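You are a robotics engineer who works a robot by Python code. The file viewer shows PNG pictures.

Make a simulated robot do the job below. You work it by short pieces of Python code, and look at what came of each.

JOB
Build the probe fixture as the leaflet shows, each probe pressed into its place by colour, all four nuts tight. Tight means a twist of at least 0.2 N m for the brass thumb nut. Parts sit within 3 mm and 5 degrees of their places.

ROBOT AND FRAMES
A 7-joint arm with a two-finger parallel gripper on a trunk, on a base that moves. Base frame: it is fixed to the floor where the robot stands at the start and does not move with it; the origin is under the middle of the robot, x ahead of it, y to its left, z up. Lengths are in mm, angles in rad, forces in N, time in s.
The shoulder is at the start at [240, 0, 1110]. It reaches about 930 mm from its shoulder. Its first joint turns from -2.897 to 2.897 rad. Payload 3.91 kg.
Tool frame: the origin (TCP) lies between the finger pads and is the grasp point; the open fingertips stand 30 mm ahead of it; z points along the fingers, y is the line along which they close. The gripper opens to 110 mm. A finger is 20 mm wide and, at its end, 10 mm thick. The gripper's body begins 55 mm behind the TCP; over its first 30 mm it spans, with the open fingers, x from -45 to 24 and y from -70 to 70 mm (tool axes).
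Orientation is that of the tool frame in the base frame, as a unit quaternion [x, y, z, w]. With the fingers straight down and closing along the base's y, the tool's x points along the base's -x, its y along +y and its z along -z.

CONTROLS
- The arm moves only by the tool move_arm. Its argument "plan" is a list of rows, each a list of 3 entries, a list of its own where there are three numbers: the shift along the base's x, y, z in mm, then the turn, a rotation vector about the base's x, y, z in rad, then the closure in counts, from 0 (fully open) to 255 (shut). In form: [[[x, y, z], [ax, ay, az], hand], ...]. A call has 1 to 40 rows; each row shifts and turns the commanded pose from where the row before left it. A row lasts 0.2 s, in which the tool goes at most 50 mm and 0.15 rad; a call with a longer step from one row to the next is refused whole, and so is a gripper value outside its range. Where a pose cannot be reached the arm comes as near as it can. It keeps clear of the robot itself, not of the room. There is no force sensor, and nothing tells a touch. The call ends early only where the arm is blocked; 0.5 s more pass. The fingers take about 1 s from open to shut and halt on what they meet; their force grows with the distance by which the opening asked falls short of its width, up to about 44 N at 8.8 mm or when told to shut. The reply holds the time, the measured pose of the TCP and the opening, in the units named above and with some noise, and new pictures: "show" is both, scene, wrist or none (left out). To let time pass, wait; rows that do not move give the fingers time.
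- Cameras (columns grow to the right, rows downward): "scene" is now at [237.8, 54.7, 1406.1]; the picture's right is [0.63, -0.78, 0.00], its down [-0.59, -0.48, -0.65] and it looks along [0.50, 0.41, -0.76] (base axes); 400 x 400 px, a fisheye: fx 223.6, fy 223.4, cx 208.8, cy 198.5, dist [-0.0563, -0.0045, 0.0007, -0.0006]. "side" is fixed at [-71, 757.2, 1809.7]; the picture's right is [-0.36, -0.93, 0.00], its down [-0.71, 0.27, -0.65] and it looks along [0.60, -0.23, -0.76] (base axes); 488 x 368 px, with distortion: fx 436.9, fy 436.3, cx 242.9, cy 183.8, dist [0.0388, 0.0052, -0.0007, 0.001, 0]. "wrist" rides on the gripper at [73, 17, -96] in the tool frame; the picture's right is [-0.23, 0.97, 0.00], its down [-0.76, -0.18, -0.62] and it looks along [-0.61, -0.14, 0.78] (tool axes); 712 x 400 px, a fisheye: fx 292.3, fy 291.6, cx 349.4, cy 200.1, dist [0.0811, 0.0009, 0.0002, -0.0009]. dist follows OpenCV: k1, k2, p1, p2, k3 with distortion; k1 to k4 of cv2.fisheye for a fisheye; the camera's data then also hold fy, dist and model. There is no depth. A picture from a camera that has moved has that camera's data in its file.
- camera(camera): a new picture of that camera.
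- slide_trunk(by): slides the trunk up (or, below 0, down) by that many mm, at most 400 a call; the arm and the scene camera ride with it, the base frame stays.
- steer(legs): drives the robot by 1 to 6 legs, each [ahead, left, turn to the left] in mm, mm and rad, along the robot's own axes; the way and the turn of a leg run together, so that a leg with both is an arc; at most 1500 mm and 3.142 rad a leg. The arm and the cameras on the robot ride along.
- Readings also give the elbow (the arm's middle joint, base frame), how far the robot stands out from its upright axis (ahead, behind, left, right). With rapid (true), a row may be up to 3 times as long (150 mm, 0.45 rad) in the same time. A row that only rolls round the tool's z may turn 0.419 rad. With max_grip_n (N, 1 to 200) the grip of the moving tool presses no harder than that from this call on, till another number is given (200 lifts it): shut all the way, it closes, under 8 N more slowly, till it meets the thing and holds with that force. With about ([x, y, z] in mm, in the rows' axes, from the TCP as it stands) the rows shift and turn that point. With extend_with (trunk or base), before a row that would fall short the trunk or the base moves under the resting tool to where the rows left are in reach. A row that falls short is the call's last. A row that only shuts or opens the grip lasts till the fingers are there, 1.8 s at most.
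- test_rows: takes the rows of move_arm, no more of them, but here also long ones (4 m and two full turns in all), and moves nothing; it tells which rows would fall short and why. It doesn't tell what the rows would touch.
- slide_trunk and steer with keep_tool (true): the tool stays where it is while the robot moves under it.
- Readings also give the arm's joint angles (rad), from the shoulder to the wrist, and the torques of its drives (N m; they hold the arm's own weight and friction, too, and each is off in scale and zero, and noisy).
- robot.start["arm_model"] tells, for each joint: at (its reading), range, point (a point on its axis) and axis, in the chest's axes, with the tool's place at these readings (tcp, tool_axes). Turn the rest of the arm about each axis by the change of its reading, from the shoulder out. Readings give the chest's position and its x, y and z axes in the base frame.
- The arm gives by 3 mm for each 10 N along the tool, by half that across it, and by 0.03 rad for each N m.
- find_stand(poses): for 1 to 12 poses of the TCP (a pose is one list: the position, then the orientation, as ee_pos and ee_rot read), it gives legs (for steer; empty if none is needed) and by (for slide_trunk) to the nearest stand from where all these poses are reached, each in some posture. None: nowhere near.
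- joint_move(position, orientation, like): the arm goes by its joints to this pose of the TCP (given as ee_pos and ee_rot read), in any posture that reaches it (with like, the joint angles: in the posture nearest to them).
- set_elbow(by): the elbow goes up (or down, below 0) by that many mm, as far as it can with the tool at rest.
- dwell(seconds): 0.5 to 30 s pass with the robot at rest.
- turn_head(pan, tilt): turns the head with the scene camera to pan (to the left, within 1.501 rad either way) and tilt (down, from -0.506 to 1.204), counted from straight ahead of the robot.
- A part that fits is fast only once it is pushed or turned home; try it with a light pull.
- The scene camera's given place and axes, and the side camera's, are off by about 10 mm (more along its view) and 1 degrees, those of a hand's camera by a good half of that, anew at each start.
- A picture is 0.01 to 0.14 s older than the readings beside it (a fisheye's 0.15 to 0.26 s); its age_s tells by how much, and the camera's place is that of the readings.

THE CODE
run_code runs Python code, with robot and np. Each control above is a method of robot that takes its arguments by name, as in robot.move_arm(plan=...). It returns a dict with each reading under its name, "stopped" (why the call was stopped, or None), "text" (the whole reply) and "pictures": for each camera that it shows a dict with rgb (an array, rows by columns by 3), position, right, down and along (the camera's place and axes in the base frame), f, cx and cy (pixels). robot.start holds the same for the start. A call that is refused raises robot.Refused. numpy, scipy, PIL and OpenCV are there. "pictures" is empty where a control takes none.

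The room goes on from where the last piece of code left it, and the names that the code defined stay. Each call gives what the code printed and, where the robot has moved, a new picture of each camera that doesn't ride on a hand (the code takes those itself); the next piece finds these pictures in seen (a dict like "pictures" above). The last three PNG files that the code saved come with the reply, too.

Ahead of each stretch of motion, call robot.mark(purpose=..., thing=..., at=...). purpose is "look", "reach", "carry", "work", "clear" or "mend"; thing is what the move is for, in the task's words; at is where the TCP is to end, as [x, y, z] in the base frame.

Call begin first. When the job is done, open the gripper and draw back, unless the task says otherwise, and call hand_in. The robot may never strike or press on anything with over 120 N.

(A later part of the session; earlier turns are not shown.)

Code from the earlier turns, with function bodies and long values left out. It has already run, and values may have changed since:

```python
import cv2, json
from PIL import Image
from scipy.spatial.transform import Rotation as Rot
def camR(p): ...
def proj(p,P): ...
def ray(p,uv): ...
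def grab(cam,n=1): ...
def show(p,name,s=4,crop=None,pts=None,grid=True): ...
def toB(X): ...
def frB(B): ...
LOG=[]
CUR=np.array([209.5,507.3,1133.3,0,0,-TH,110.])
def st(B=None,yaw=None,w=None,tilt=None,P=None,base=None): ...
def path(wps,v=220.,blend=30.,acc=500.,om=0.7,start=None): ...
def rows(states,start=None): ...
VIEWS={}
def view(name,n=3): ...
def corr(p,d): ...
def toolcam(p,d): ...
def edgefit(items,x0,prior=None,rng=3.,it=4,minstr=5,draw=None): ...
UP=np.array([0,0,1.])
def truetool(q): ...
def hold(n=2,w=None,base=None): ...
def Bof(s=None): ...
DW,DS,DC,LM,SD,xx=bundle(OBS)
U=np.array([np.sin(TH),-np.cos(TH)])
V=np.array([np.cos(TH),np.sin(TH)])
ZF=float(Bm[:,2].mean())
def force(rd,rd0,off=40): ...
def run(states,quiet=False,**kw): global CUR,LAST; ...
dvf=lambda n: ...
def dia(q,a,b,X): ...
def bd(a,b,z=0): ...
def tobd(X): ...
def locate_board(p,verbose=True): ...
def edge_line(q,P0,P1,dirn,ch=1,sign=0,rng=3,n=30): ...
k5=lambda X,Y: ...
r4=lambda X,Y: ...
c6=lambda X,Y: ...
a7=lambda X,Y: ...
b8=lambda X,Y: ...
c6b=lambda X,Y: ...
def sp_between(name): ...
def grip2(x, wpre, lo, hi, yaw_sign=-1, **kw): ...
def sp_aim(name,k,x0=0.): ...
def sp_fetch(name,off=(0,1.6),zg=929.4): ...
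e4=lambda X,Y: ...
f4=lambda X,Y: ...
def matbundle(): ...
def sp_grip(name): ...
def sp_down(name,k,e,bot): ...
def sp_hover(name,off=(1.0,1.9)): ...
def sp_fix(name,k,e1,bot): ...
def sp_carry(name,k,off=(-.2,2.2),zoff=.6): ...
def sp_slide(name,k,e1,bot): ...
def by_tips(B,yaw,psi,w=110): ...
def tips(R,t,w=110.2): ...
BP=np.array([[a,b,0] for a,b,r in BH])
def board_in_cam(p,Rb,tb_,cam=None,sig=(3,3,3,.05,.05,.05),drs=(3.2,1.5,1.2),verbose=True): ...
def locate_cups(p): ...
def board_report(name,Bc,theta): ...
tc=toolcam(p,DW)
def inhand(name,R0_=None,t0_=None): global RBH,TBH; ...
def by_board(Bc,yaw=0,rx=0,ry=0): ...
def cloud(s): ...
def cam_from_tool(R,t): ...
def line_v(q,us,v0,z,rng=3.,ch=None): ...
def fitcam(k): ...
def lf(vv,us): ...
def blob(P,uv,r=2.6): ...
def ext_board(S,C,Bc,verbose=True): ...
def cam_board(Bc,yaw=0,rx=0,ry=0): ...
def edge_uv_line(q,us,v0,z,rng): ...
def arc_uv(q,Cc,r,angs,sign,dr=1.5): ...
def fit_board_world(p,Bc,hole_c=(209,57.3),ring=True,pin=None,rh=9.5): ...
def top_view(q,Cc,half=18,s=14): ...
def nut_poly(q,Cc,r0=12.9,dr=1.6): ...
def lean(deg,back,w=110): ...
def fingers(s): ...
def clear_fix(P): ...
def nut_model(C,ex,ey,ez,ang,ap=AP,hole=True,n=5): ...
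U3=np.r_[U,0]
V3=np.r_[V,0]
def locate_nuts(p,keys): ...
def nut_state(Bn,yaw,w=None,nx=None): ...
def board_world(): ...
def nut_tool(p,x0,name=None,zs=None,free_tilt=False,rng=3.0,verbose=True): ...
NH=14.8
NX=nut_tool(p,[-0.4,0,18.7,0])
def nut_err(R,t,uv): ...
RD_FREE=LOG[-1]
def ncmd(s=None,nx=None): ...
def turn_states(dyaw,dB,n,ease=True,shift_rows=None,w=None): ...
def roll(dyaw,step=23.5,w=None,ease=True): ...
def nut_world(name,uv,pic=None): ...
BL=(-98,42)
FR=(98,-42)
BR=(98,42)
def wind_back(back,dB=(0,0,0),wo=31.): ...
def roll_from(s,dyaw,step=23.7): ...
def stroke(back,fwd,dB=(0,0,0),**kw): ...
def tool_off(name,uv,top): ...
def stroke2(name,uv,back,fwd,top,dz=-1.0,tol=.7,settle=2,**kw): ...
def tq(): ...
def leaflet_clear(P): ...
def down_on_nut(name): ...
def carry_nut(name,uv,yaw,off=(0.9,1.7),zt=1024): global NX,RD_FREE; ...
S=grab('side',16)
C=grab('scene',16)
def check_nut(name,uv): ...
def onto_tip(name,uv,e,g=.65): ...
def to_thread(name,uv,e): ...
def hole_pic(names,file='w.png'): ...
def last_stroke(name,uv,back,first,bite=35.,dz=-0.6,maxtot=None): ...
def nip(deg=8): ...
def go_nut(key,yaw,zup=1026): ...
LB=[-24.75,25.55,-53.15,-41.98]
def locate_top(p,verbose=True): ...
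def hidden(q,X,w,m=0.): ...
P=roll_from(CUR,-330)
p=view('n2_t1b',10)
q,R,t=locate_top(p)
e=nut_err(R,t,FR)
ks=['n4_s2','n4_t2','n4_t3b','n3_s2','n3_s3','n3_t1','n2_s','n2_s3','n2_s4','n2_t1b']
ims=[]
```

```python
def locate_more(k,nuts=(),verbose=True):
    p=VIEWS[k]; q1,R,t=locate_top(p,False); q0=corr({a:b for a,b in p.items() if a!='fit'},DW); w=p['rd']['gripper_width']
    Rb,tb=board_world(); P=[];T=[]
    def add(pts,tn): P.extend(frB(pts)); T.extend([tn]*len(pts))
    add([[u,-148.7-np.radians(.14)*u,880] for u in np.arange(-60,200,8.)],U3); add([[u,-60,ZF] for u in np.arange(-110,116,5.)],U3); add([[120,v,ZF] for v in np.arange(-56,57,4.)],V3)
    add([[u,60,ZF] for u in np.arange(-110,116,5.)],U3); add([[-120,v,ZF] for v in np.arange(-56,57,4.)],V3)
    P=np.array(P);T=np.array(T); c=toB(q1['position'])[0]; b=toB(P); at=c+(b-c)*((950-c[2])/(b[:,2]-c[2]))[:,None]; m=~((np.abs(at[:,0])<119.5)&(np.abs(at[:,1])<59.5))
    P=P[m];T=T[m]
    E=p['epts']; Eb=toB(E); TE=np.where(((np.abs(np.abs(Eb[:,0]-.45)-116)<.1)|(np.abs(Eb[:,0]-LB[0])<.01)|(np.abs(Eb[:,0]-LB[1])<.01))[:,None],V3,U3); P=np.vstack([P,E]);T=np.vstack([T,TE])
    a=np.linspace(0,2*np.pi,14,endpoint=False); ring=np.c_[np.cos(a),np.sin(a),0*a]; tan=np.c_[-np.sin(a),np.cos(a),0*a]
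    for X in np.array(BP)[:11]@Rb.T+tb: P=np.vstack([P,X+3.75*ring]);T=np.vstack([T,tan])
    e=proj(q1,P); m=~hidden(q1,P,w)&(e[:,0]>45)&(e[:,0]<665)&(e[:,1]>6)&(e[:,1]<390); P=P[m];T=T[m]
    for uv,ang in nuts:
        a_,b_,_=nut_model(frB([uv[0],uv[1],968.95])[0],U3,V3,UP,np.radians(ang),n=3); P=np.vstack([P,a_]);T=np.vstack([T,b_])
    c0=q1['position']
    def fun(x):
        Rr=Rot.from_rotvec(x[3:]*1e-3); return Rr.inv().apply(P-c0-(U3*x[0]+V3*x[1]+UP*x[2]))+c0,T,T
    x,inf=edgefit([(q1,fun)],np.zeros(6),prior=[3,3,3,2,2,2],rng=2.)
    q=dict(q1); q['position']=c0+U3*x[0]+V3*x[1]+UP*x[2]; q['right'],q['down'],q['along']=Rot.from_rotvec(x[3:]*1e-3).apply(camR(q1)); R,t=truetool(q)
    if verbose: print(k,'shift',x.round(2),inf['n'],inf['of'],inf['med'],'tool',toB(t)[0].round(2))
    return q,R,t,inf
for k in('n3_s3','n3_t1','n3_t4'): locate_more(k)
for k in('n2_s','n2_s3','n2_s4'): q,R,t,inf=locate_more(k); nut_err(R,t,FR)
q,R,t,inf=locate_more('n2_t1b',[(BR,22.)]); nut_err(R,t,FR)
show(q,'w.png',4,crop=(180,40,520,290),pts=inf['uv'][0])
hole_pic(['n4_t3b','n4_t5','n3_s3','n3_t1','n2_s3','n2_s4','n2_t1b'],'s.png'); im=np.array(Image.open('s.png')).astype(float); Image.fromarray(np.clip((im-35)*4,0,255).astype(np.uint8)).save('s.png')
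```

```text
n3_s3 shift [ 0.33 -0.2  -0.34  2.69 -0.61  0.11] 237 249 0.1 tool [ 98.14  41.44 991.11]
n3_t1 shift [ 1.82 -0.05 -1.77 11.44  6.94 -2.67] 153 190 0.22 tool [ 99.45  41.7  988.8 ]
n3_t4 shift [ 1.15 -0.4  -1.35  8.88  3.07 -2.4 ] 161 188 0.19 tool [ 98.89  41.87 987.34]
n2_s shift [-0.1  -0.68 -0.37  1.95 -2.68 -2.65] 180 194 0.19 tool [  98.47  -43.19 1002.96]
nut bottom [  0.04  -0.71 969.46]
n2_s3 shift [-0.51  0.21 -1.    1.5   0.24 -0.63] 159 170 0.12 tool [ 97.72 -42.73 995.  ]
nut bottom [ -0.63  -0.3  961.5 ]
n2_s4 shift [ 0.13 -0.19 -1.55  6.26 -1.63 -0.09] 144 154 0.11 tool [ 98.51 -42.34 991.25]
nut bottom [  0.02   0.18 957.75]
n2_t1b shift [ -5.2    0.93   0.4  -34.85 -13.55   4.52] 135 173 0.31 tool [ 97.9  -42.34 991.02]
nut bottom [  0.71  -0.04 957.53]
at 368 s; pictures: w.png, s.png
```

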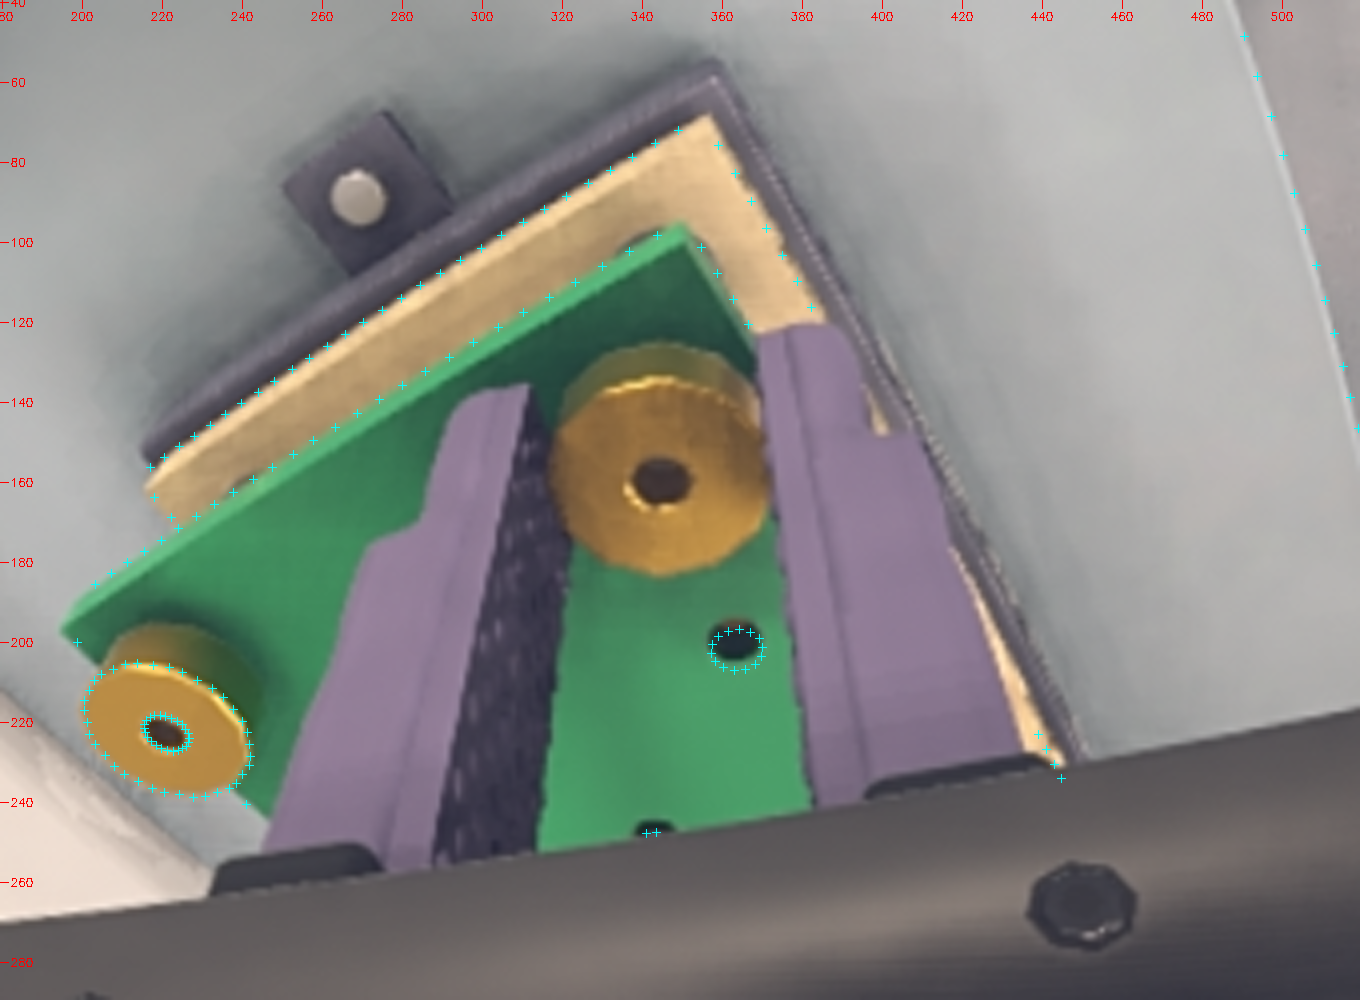

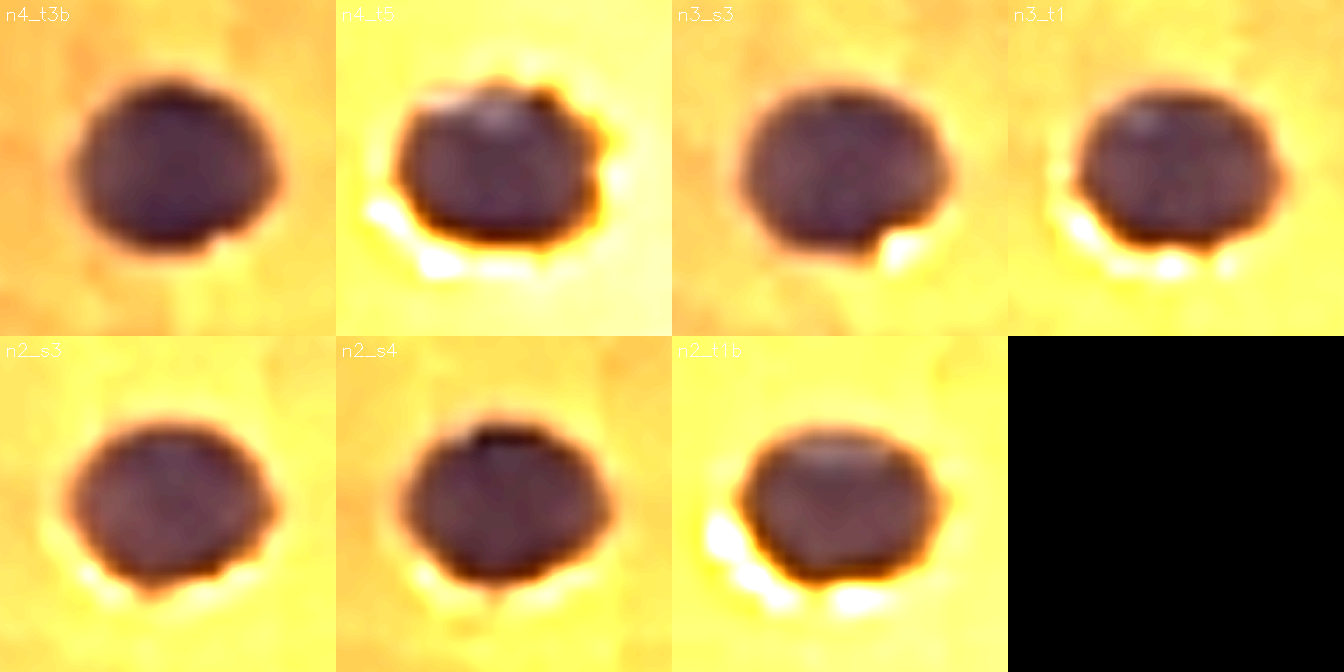

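```python
stroke2('n2_t2',FR,330,330,971.9,dz=0.0,tol=1.2); n=nut_world('n2_t2',FR,'w.png')
hole_pic(['n4_t5','n4_t6','n3_t1','n3_t2','n2_t1b','n2_t2_o','n2_t2'],'s.png'); im=np.array(Image.open('s.png')).astype(float); Image.fromarray(np.clip((im-35)*3,0,255).astype(np.uint8)).save('s.png')
```

```text
stud in tool before closing [-0.93  0.73 18.38] q7 -2.766 elbow 1140.9
t 377.7 stopped None pos [590.2, 285.5, 987.2] B [ 99.9 -41.9 987.2] yaw 72.37 zdir [ 0.002 -0.004 -1.   ] w 23.8
   q [0.775, 1.946, -1.506, 2.213, -1.232, 1.401, 2.922] tau [0.63, 14.58, 10.37, -4.06, -0.04, 0.11, -0.05] elbow [502.3, -60.7, 1243.4] chest [141.1, 148.4, 1108.4]
[-0.78 -1.06 -5.33  0.06]
top: holes 1 edge pts 31 cost 3.6 tool-cmd [ 1.69 -2.97  0.21] rot [-0.12 -0.24  0.39] sd [0.33 0.34 0.39]
n2_t2 nut top 970.61 gap 1.71 flats at 10.7, to pads -1.7 side -0.25 51 63 0.29 | stud in tool [-1.83 -0.23 20.16] w 23.8 tau7 -0.05
at 378 s; pictures: scene, side, w.png, s.png
```

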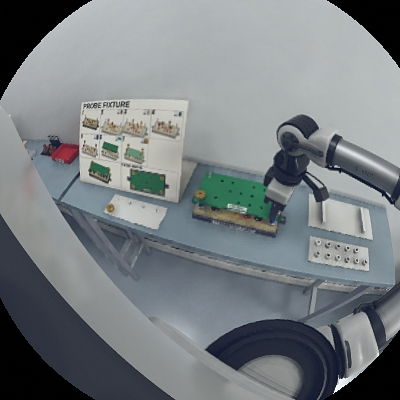

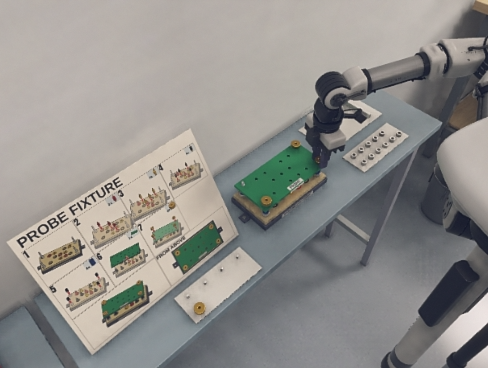

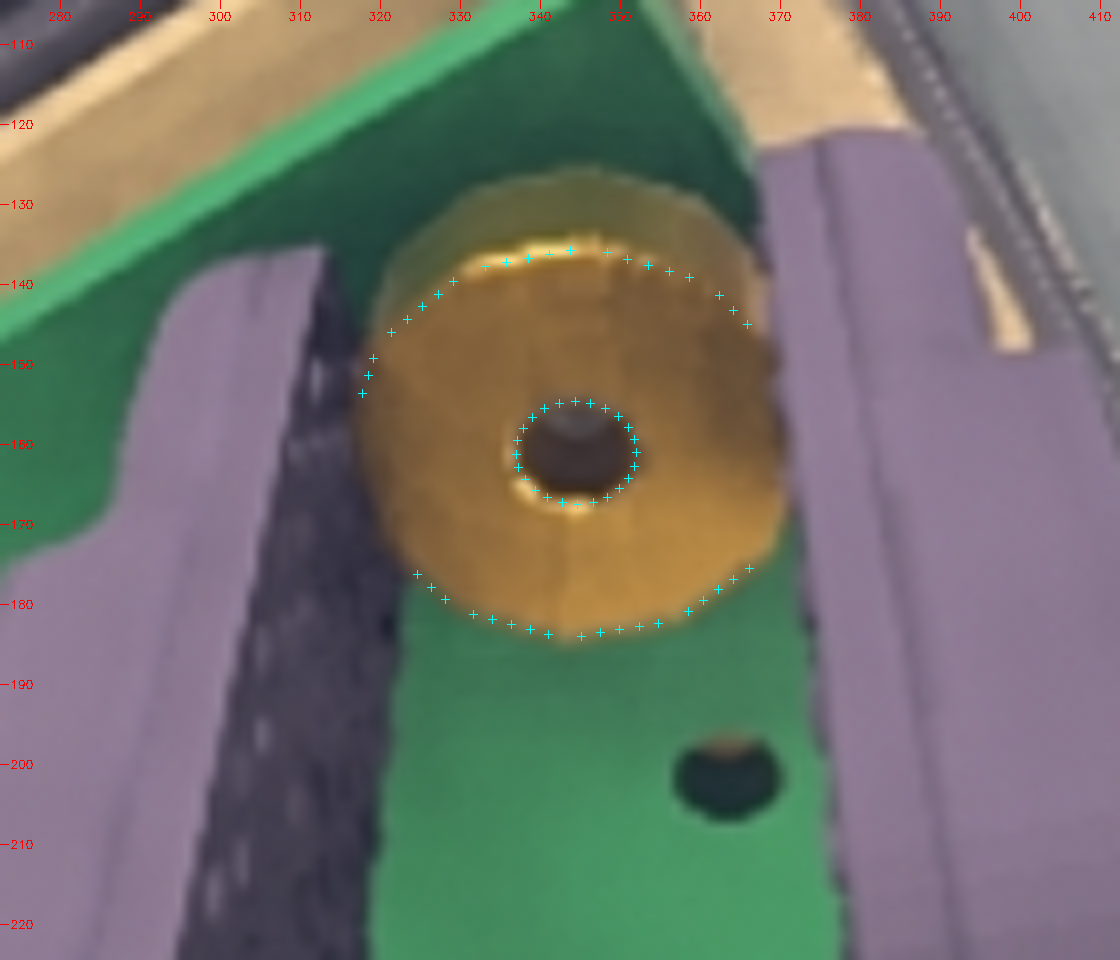

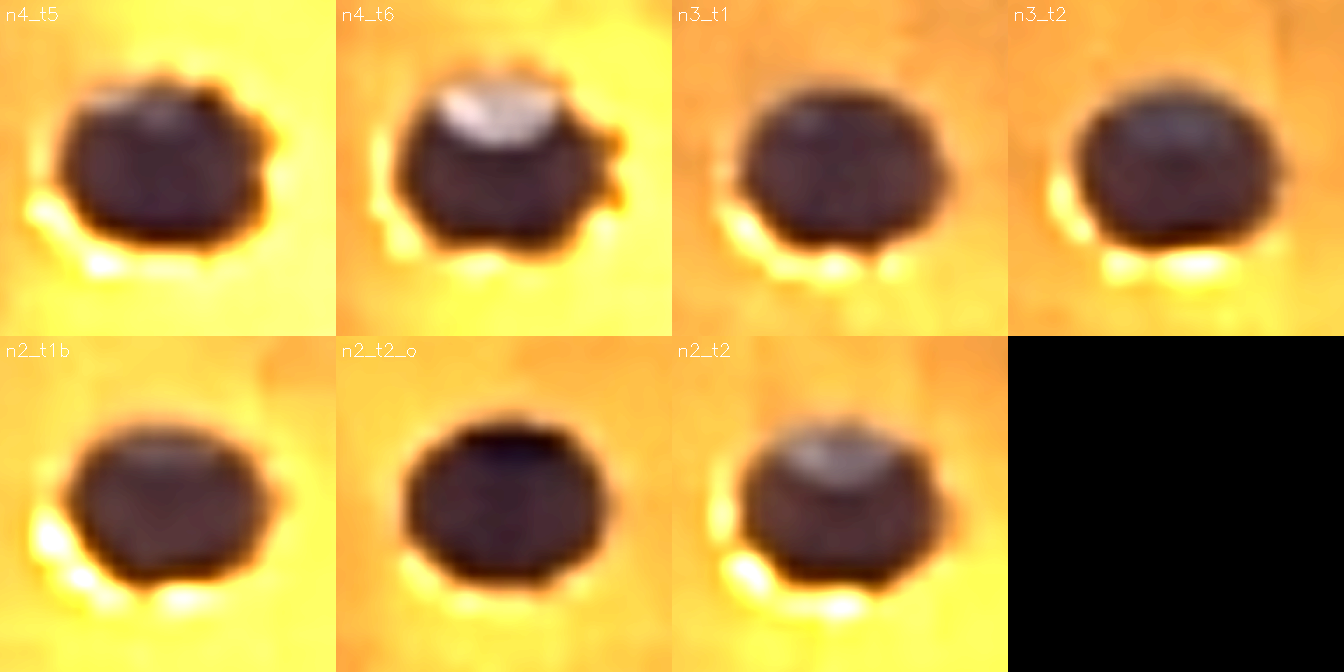

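```python
stroke2('n2_t3',FR,330,330,971.0,dz=-0.9,tol=1.6); n=nut_world('n2_t3',FR); assert abs(tq())<.1
stroke2('n2_t4',FR,330,330,970.1,dz=-0.9,tol=1.6); n=nut_world('n2_t4',FR); assert abs(tq())<.1
tot=last_stroke('n2_t5',FR,330,118)
```

```text
stud in tool before closing [-0.38  0.4  19.33] q7 -2.761 elbow 1131.4
t 387.1 stopped None pos [589.5, 287.6, 987.7] B [ 97.7 -41.8 987.7] yaw 72.20 zdir [ 0. -0. -1.] w 23.6
   q [0.773, 1.927, -1.499, 2.213, -1.241, 1.415, 2.93] tau [0.81, 13.25, 8.45, -2.9, 0.47, 0.55, -0.03] elbow [505.9, -63.0, 1237.1] chest [141.2, 148.5, 1108.7]
[-1.25  1.57 -0.32  0.04]
top: holes 1 edge pts 34 cost 4.7 tool-cmd [ 0.98 -2.85  0.61] rot [-0.14 -0.04  0.2 ] sd [0.33 0.34 0.37]
n2_t3 nut top 969.70 gap 0.80 flats at 20.5, to pads 8.3 side -0.04 50 64 0.22 | stud in tool [-1.05 -0.36 20.56] w 23.6 tau7 -0.03
stud in tool before closing [-0.72  0.44 18.37] q7 -2.765 elbow 1135.9
t 396.4 stopped None pos [589.9, 286.1, 986.7] B [ 99.2 -42.  986.7] yaw 72.85 zdir [ 0.003 -0.003 -1.   ] w 25.0
   q [0.775, 1.977, -1.534, 2.218, -1.223, 1.36, 2.906] tau [0.65, 14.44, 10.13, -4.13, -0.02, 0.14, -0.04] elbow [500.3, -56.4, 1256.4] chest [140.1, 148.4, 1112.5]
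[-0.86 -1.01 -4.81  0.05]
top: holes 1 edge pts 31 cost 4.4 tool-cmd [ 1.65 -3.08  0.39] rot [ 0.02 -0.22  0.74] sd [0.33 0.33 0.4 ]
n2_t4 nut top 968.79 gap -0.11 flats at 20.3, to pads 7.5 side -0.15 56 68 0.25 | stud in tool [-1.8  -0.31 20.35] w 25.0 tau7 -0.04
stud in tool [-0.54 -0.22 18.36]
turned 118 tau7 -0.03 w 24.9 in hand [-0.5 -0.3 18.5  6.9]
turned 153.0 tau7 0.18 w 25.0 in hand [-0.4 -0.3 18.5 13.6]
at 405 s; pictures: scene, side
```

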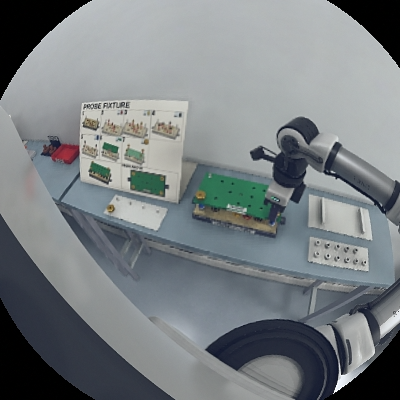

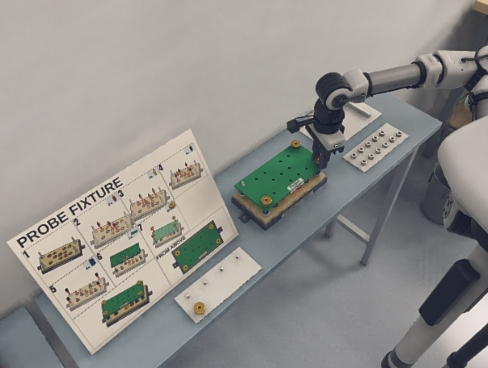

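```python
nip(15); n=nut_world('n2_v1',FR,'w.png'); x=nut_tool(VIEWS['n2_v1'],[-.4,-.3,18.5,13.6])
```

```text
tau7 -0.02 joint moved 14.8 of 15.0 deg w 24.1 yaw -126.0
top: holes 2 edge pts 61 cost 45.3 tool-cmd [ 0.95 -4.67 -1.47] rot [ 0.14 -0.01  1.29] sd [0.28 0.27 0.27]
n2_v1 nut top 970.44 gap 1.54 flats at 19.4, to pads -5.9 side -1.39 57 70 0.37 | stud in tool [ 2.05  1.48 16.26] w 24.1 tau7 -0.02
nut in tool [ 0.79 -0.33 18.5  26.21] 49 64 0.2
at 406 s; pictures: scene, side, w.png
```

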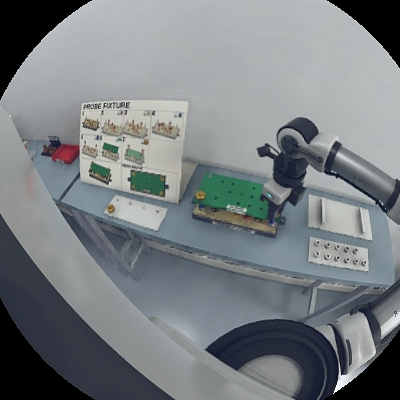

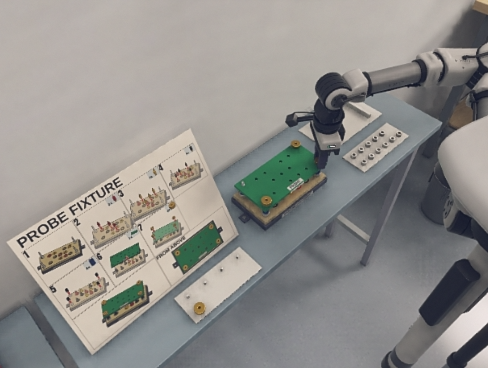

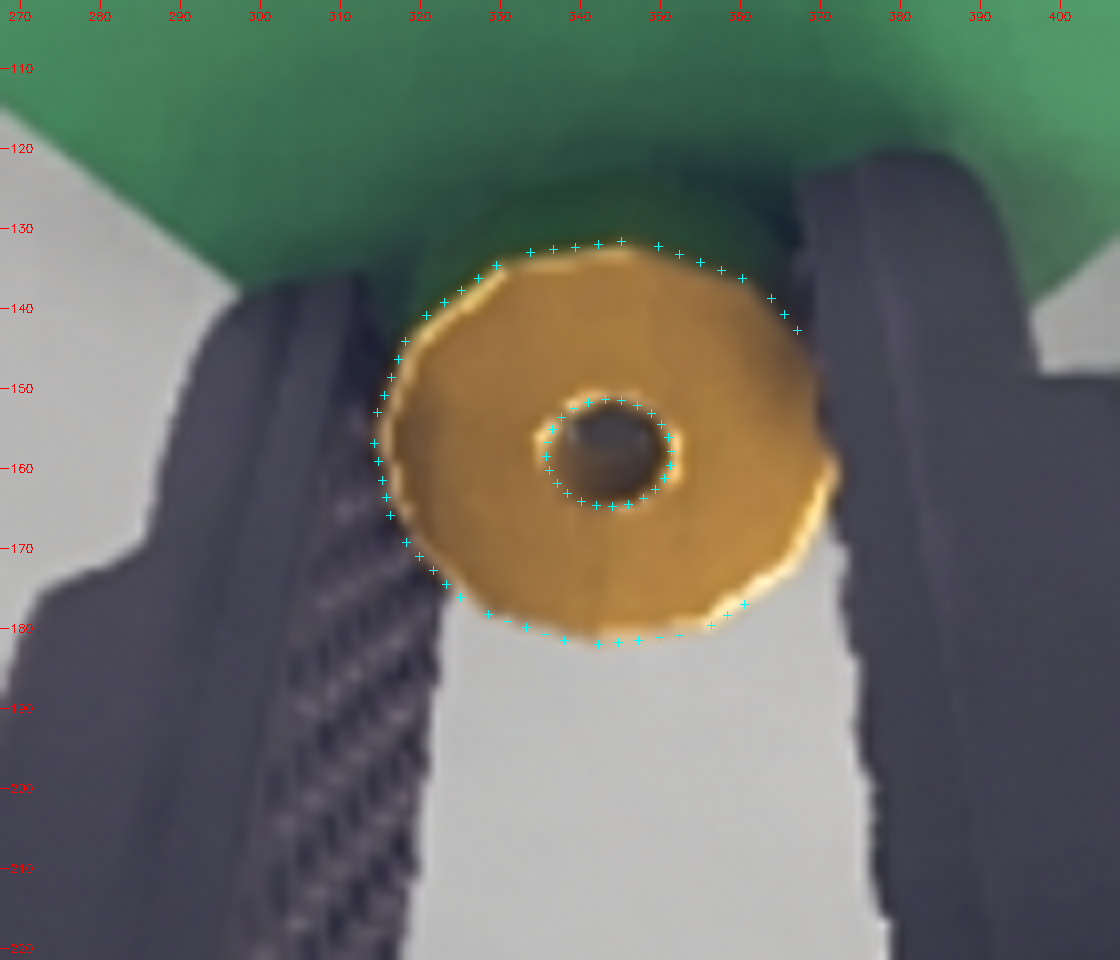

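```python
def tighten(name,ang0,step=8.,goal=.36,nmax=6):
    ang=ang0
    for i in range(nmax):
        y=np.degrees(CUR[5]); q0=LAST['joint angles'][6]
        run([st(yaw=y-step/2),st(yaw=y-step)],quiet=True,max_grip_n=200)
        x=nut_tool(view(name+'_%d'%i),[0.3,0,18.5,ang],verbose=False); ang=x[3]
        print('tau7',tq(),'moved %.1f'%np.degrees(LAST['joint angles'][6]-q0),'w',LAST['gripper_width'],'in hand',x.round(1),'yaw %.0f'%np.degrees(CUR[5]))
        if tq()>=goal: return True
    return False
tighten('n2_w',-3.8,step=10)
```

```text
tau7 0.28 moved 9.0 w 23.2 in hand [ 0.2 -0.2 18.5  6.5] yaw -136
tau7 0.25 moved 9.6 w 23.2 in hand [ 0.1 -0.3 18.5  7.6] yaw -146
tau7 0.61 moved 9.3 w 23.2 in hand [ 0.1 -0.2 18.5  9.8] yaw -156
at 408 s; pictures: scene, side
```

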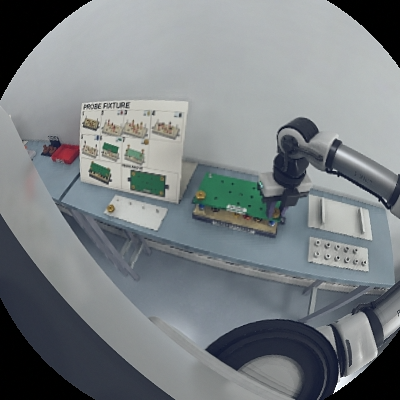

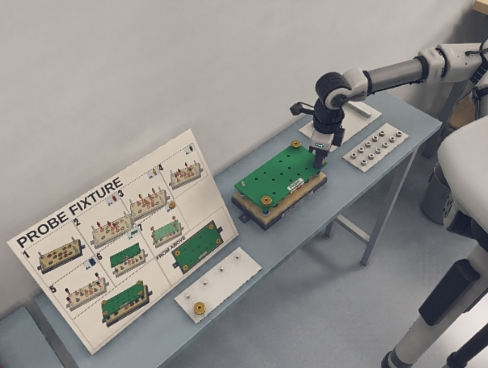

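```python
_c=CUR.copy()
for y in list(range(-50,-170,-10)):
    CUR=st(B=[-98,42,986.5],yaw=y,tilt=[0,0]); print(y,leaflet_clear(CUR[None]),end=' | ')
CUR=_c; print()
go_nut('n1',-44.4)
p=view('n1_h'); show(p,'s.png',2); x=nut_tool(p,[0,0,41.7,0],rng=4.); assert np.hypot(x[0],x[1])<3
x=down_on_nut('n1')
```

```text
-50 15.6 | -60 24.7 | -70 25.4 | -80 13.0 | -90 4.1 | -100 4.7 | -110 4.3 | -120 5.4 | -130 14.9 | -140 28.6 | -150 32.0 | -160 20.8 | 
rows 18 leaflet 76.2 lowest tips over the fixture 991
t 414.7 stopped None pos [346.3, 699.3, 941.1] B [-374.6 -116.3  941.1] yaw -44.09 zdir [ 0.001  0.004 -1.   ] w 37.3
   q [-0.604, 1.73, -1.648, 1.557, -1.414, 1.496, -0.602] tau [0.15, 19.04, 9.5, -1.73, 0.07, 0.03, 0.01] elbow [511.6, 378.9, 1164.6] chest [140.0, 148.6, 1112.6]
nut in tool [-0.33 -1.45 41.7  -1.13] 78 84 0.2
nut in tool [-0.32 -1.45 41.67 -1.26] 78 84 0.19
nut in tool [-0.29  0.83 18.7  -1.37] 80 84 0.11
at 416 s; pictures: scene, side, s.png, w.png
```

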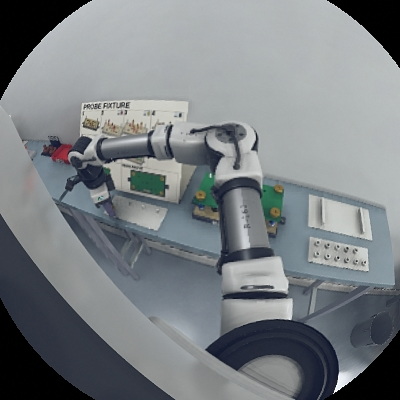

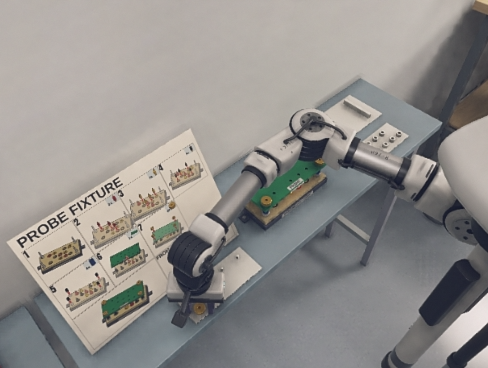

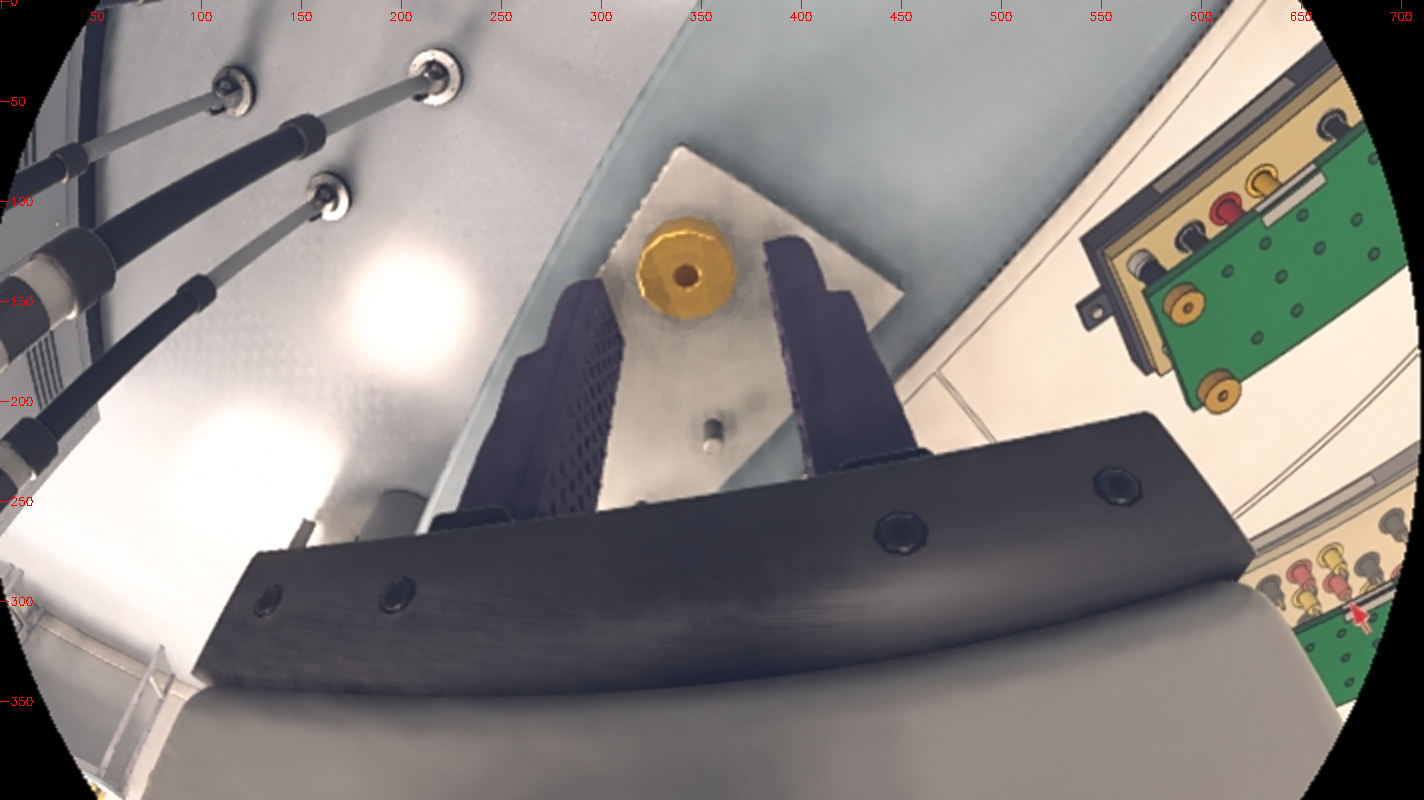

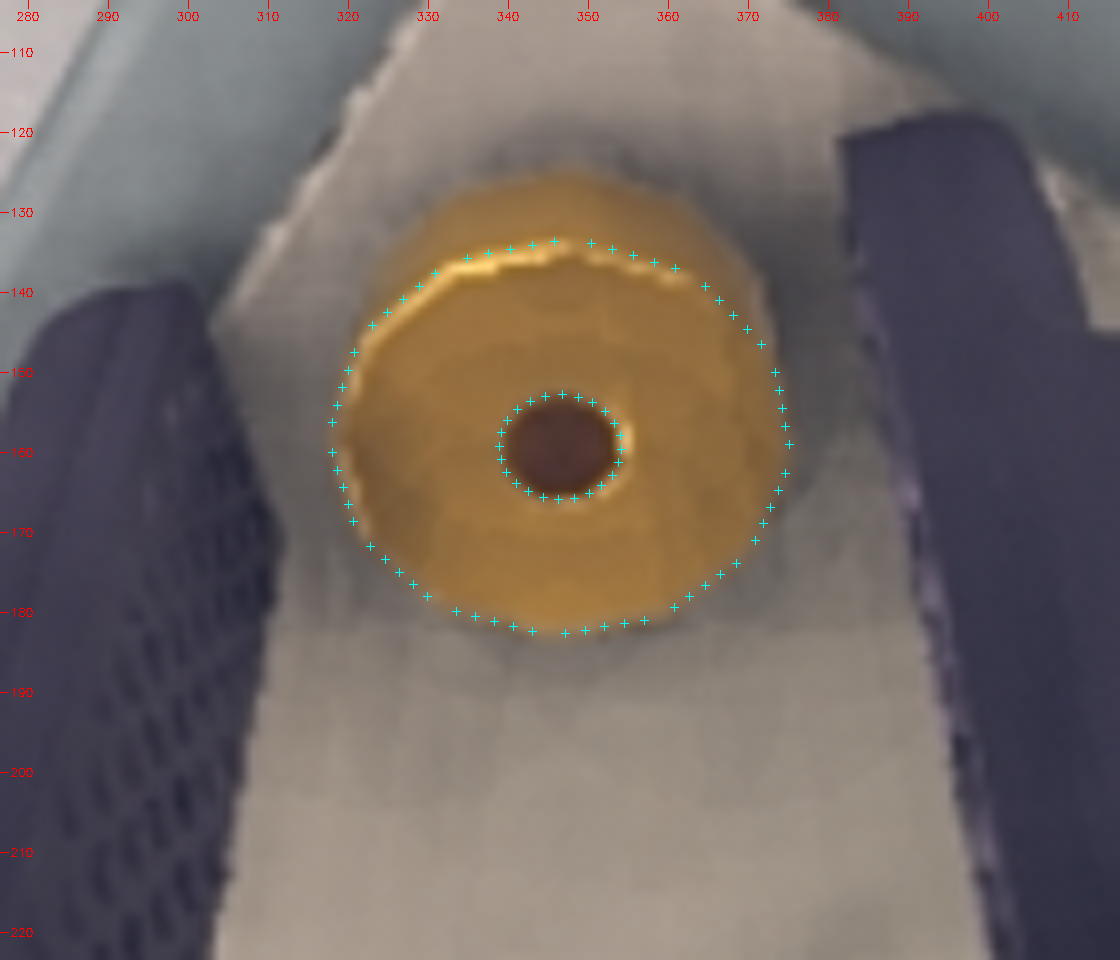

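```python
r=run([st(w=0)],max_grip_n=20,quiet=True); print('grip',r['gripper_width']); assert 22<r['gripper_width']<27
NX=nut_tool(view('n1_c'),[-0.3,0,18.7,0]); b=Bof(); y0=np.degrees(CUR[5]); yaw=58
H=nut_state([BL[0]+0.3,BL[1]+2.3,965.3+NH+5+1],yaw); h=Bof(H)
W1=st(B=[b[0]+12,b[1]+3,1008],yaw=y0+(yaw-y0)*.18); W2=st(B=[-150,-35,1026],yaw=y0+(yaw-y0)*.72); W3=st(B=[h[0]-3,h[1]-8,1024],yaw=yaw-3)
P=path([(W1,150,45),(W2,200,60),(W3,180,20),(H,60)],acc=300,om=0.73); lc=leaflet_clear(P); print('rows',len(P),'clear',clear_fix(P),lc,[leaflet_clear(P[:i]) for i in(6,9,12,14)]); assert lc>12
tr=robot.test_rows(plan=rows(P))['text']; assert 'every row' in tr,tr
robot.mark(purpose='carry',thing='brass thumb nut',at=[float(x) for x in frB([BL[0],BL[1],991])[0].round(1)])
run(list(P)+hold(4,base=H)); print(LAST["joints allow a turn about the tool's z of"]); RD_FREE=LOG[-1]
p=view('n1_s'); NX=nut_tool(p,NX); q,R,t=locate_top(p); show(p,'w.png',2); e=nut_err(R,t,BL)
```

```text
grip 25.2
nut in tool [-0.28 -0.1  18.7  -0.03] 65 70 0.32
rows 16 clear 5.8 66.1 [np.float64(66.1), np.float64(66.1), np.float64(66.1), np.float64(66.1)]
t 421.7 stopped None pos [595.3, 497.6, 1003.8] B [ -95.4   40.9 1003.8] yaw 58.49 zdir [-0.002 -0.004 -1.   ] w 25.1
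   q [0.112, 1.651, -1.384, 1.775, -1.452, 1.738, -2.861] tau [0.14, 17.78, 9.69, -1.34, 0.1, 0.06, 0.01] elbow [601.6, 142.0, 1143.3] chest [140.9, 146.6, 1110.7]
[5.934, 0.0]
nut in tool [-0.28 -0.04 18.7  -0.06] 60 70 0.2
top: holes 2 edge pts 37 cost 9.5 tool-cmd [ 1.05 -2.55  0.  ] rot [-0.16 -0.14  0.43] sd [0.3  0.31 0.32]
nut bottom [  1.4  -0.4 971.3]
at 422 s; pictures: scene, side, w.png
```

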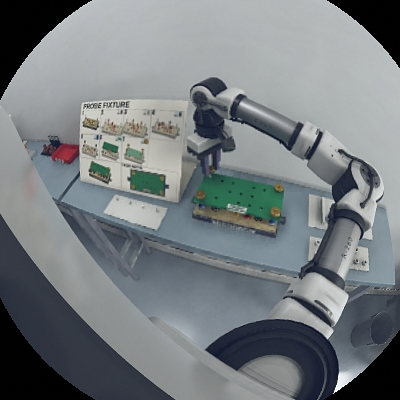

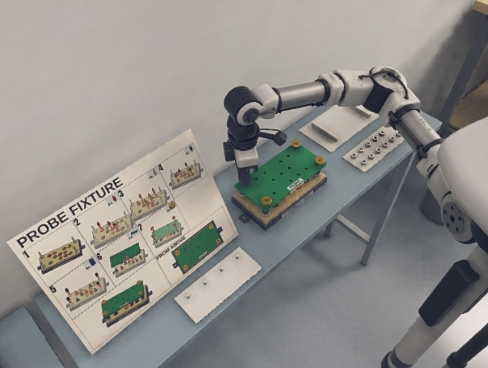

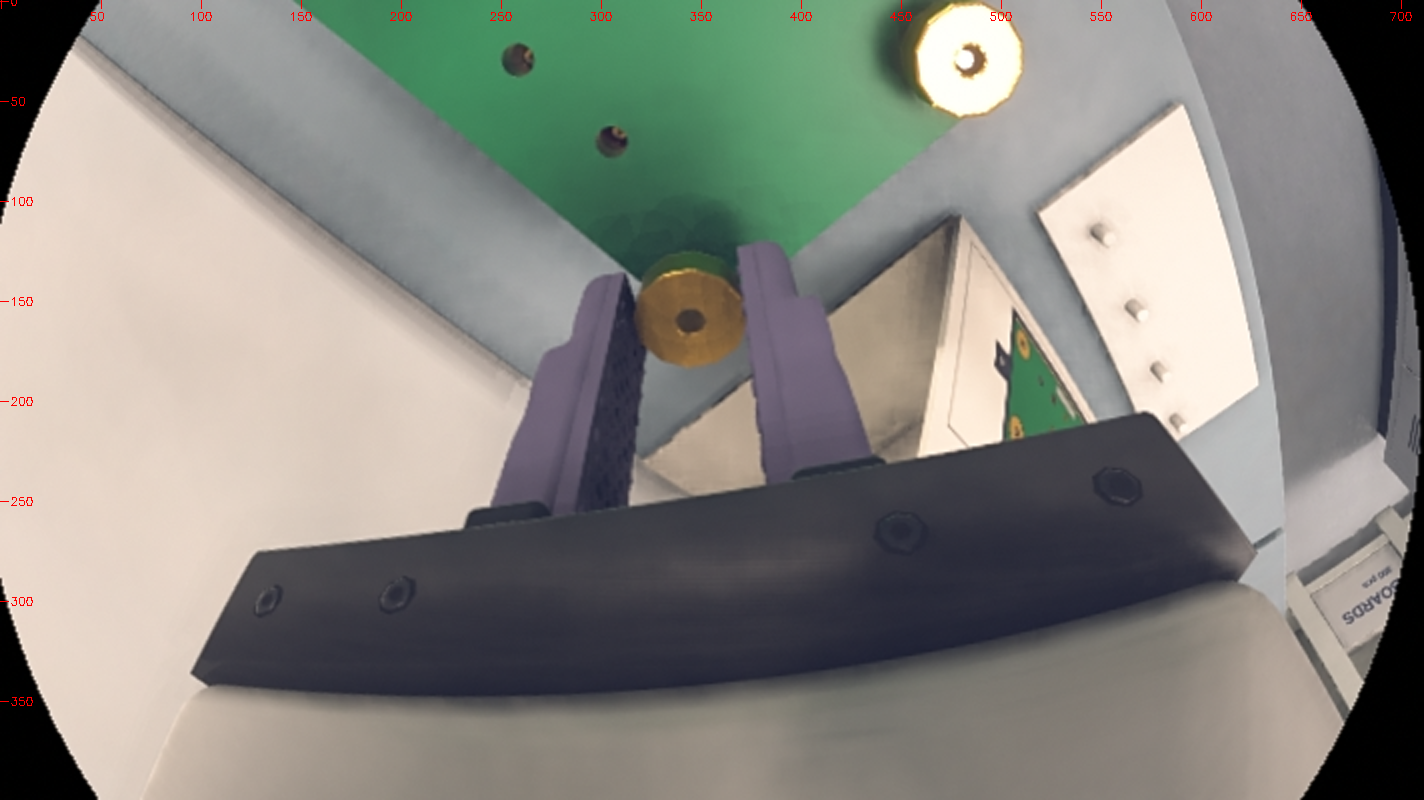

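```python
e,F=onto_tip('n1_s2',BL,np.array([1.25,-0.3,970.9]),g=.55)
```

```text
nut bottom [ -0.43   0.19 963.65]
   force [ 0.42 -0.01  0.96  0.04] tool-cmd [-0.06 -2.14 -0.05] in hand [-0.26 -0.06 18.7   0.11] w 25.1
at 423 s; pictures: scene, side
```

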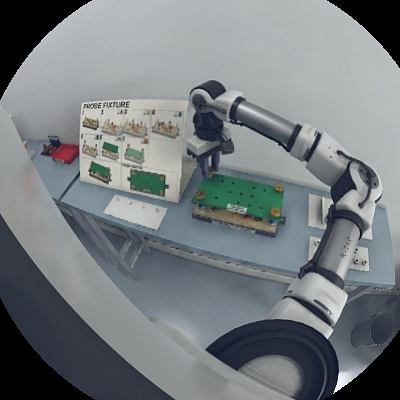

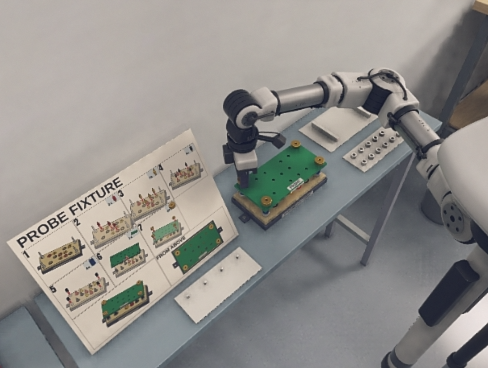

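```python
e,F=to_thread('n1_s3',BL,e*[.6,.6,1]-[0,0,.3])
assert 956.3<e[2]<959.3 and F[2]<9
robot.mark(purpose='work',thing='brass thumb nut',at=[float(x) for x in CUR[:3].round(1)])
P=roll_from(CUR,-128); print('leaflet',leaflet_clear(np.array(P))); run(P+hold(2,base=P[-1])); print(force(LOG[-1],RD_FREE,30))
n=nut_world('n1_t1',BL); show(VIEWS['n1_t1'],'w.png',2)
S=grab('side',12); C=grab('scene',12)
tc=toolcam(VIEWS['v1'],DW); box=np.array([tc['position']+a*tc['right']+b*tc['down']-c*tc['along'] for a in(-17,17) for b in(-17,17) for c in(0,30)])@n['R'].T+n['t']
ed=frB([[-177,-27+150*f,881+265*f] for f in np.linspace(0,1,14)])
show(S,'s.png',8,crop=(170,100,290,230),pts=proj(corr(S,DS),np.vstack([box,ed]))); show(C,'c.png',8,crop=(140,85,260,215),pts=proj(corr(C,DC),np.vstack([box,ed])))
```

```text
nut bottom [  0.05   0.1  959.39]
   force [ 1.39 -2.59  5.1   0.03] tool-cmd [ 0.31 -2.11  2.33] in hand [ 0.   -0.05 18.7  -0.31] w 25.1
Traceback (most recent call last):
  File "code153", line 3, in <module>
    assert 956.3<e[2]<959.3 and F[2]<9
           ^^^^^^^^^^^^^^^^^^^^^^^^^^^
AssertionError
at 424 s; pictures: scene, side
```

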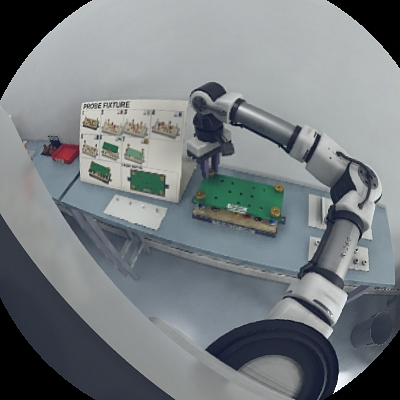

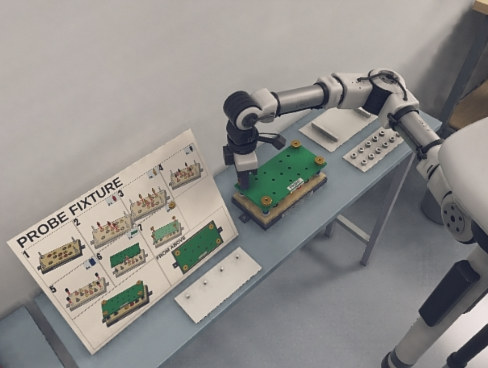

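```python
robot.mark(purpose='work',thing='brass thumb nut',at=[float(x) for x in CUR[:3].round(1)])
P=roll_from(CUR,-128); lc=leaflet_clear(np.array(P)); print('leaflet',lc); assert lc>8
run(P+hold(2,base=P[-1])); print(force(LOG[-1],RD_FREE,30))
n=nut_world('n1_t1',BL); show(VIEWS['n1_t1'],'w.png',2)
S=grab('side',12); C=grab('scene',12)
tc=toolcam(VIEWS['v1'],DW); box=np.array([tc['position']+a*tc['right']+b*tc['down']-c*tc['along'] for a in(-17,17) for b in(-17,17) for c in(0,30)])@n['R'].T+n['t']
ed=frB([[-177,-27+150*f,881+265*f] for f in np.linspace(0,1,14)])
show(S,'s.png',8,crop=(170,100,290,230),pts=proj(corr(S,DS),np.vstack([box,ed]))); show(C,'c.png',8,crop=(140,85,260,215),pts=proj(corr(C,DC),np.vstack([box,ed])))
```

```text
leaflet 7.9
Traceback (most recent call last):
  File "code154", line 3, in <module>
    P=roll_from(CUR,-128); lc=leaflet_clear(np.array(P)); print('leaflet',lc); assert lc>8
                                                                                      ^^^^
AssertionError
at 424 s; pictures: none, as the robot has not moved
```

```python
tc=toolcam(VIEWS['n1_s3'],DW)
for uv in[(128,275),(95,336),(575,205),(628,276),(104,343),(619,290),(672,360)]:
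    d=np.atleast_2d(ray(tc,np.array([uv],float)))[0]; print(uv,[(tc['position']+d*(x0-tc['position'][0])/d[0]).round(1).tolist() for x0 in(24,22)])
pp=VIEWS['n1_s3']; q,R,t=locate_top(pp); S=grab('side',12); C=grab('scene',12)
body=np.array([[x,y,z] for x in(-24,24) for y in(-58,58) for z in(-55,-100)])@R.T+t
ed=frB([[-177,-27+150*f,881+265*f] for f in np.linspace(0,1,14)])
show(S,'s.png',10,crop=(185,85,295,215),pts=proj(corr(S,DS),np.vstack([body,ed]))); show(C,'c.png',10,crop=(160,75,260,205),pts=proj(corr(C,DC),np.vstack([body,ed])))
```

```text
(128, 275) [[24.0, -53.4, -56.4], [22.0, -56.8, -54.6]]
(95, 336) [[24.0, -53.6, -75.0], [22.0, -57.0, -74.1]]
(575, 205) [[24.0, 54.8, -56.4], [22.0, 56.6, -54.6]]
(628, 276) [[24.0, 54.9, -74.8], [22.0, 56.7, -73.8]]
(104, 343) [[24.0, -48.7, -76.5], [22.0, -51.9, -75.7]]
(619, 290) [[24.0, 51.6, -76.7], [22.0, 53.3, -75.8]]
(672, 360) [[24.0, 53.8, -90.0], [22.0, 55.5, -89.8]]
top: holes 2 edge pts 37 cost 8.4 tool-cmd [ 0.31 -2.11  2.33] rot [-0.26 -0.08  0.51] sd [0.28 0.28 0.29]
at 424 s; pictures: s.png, c.png
```

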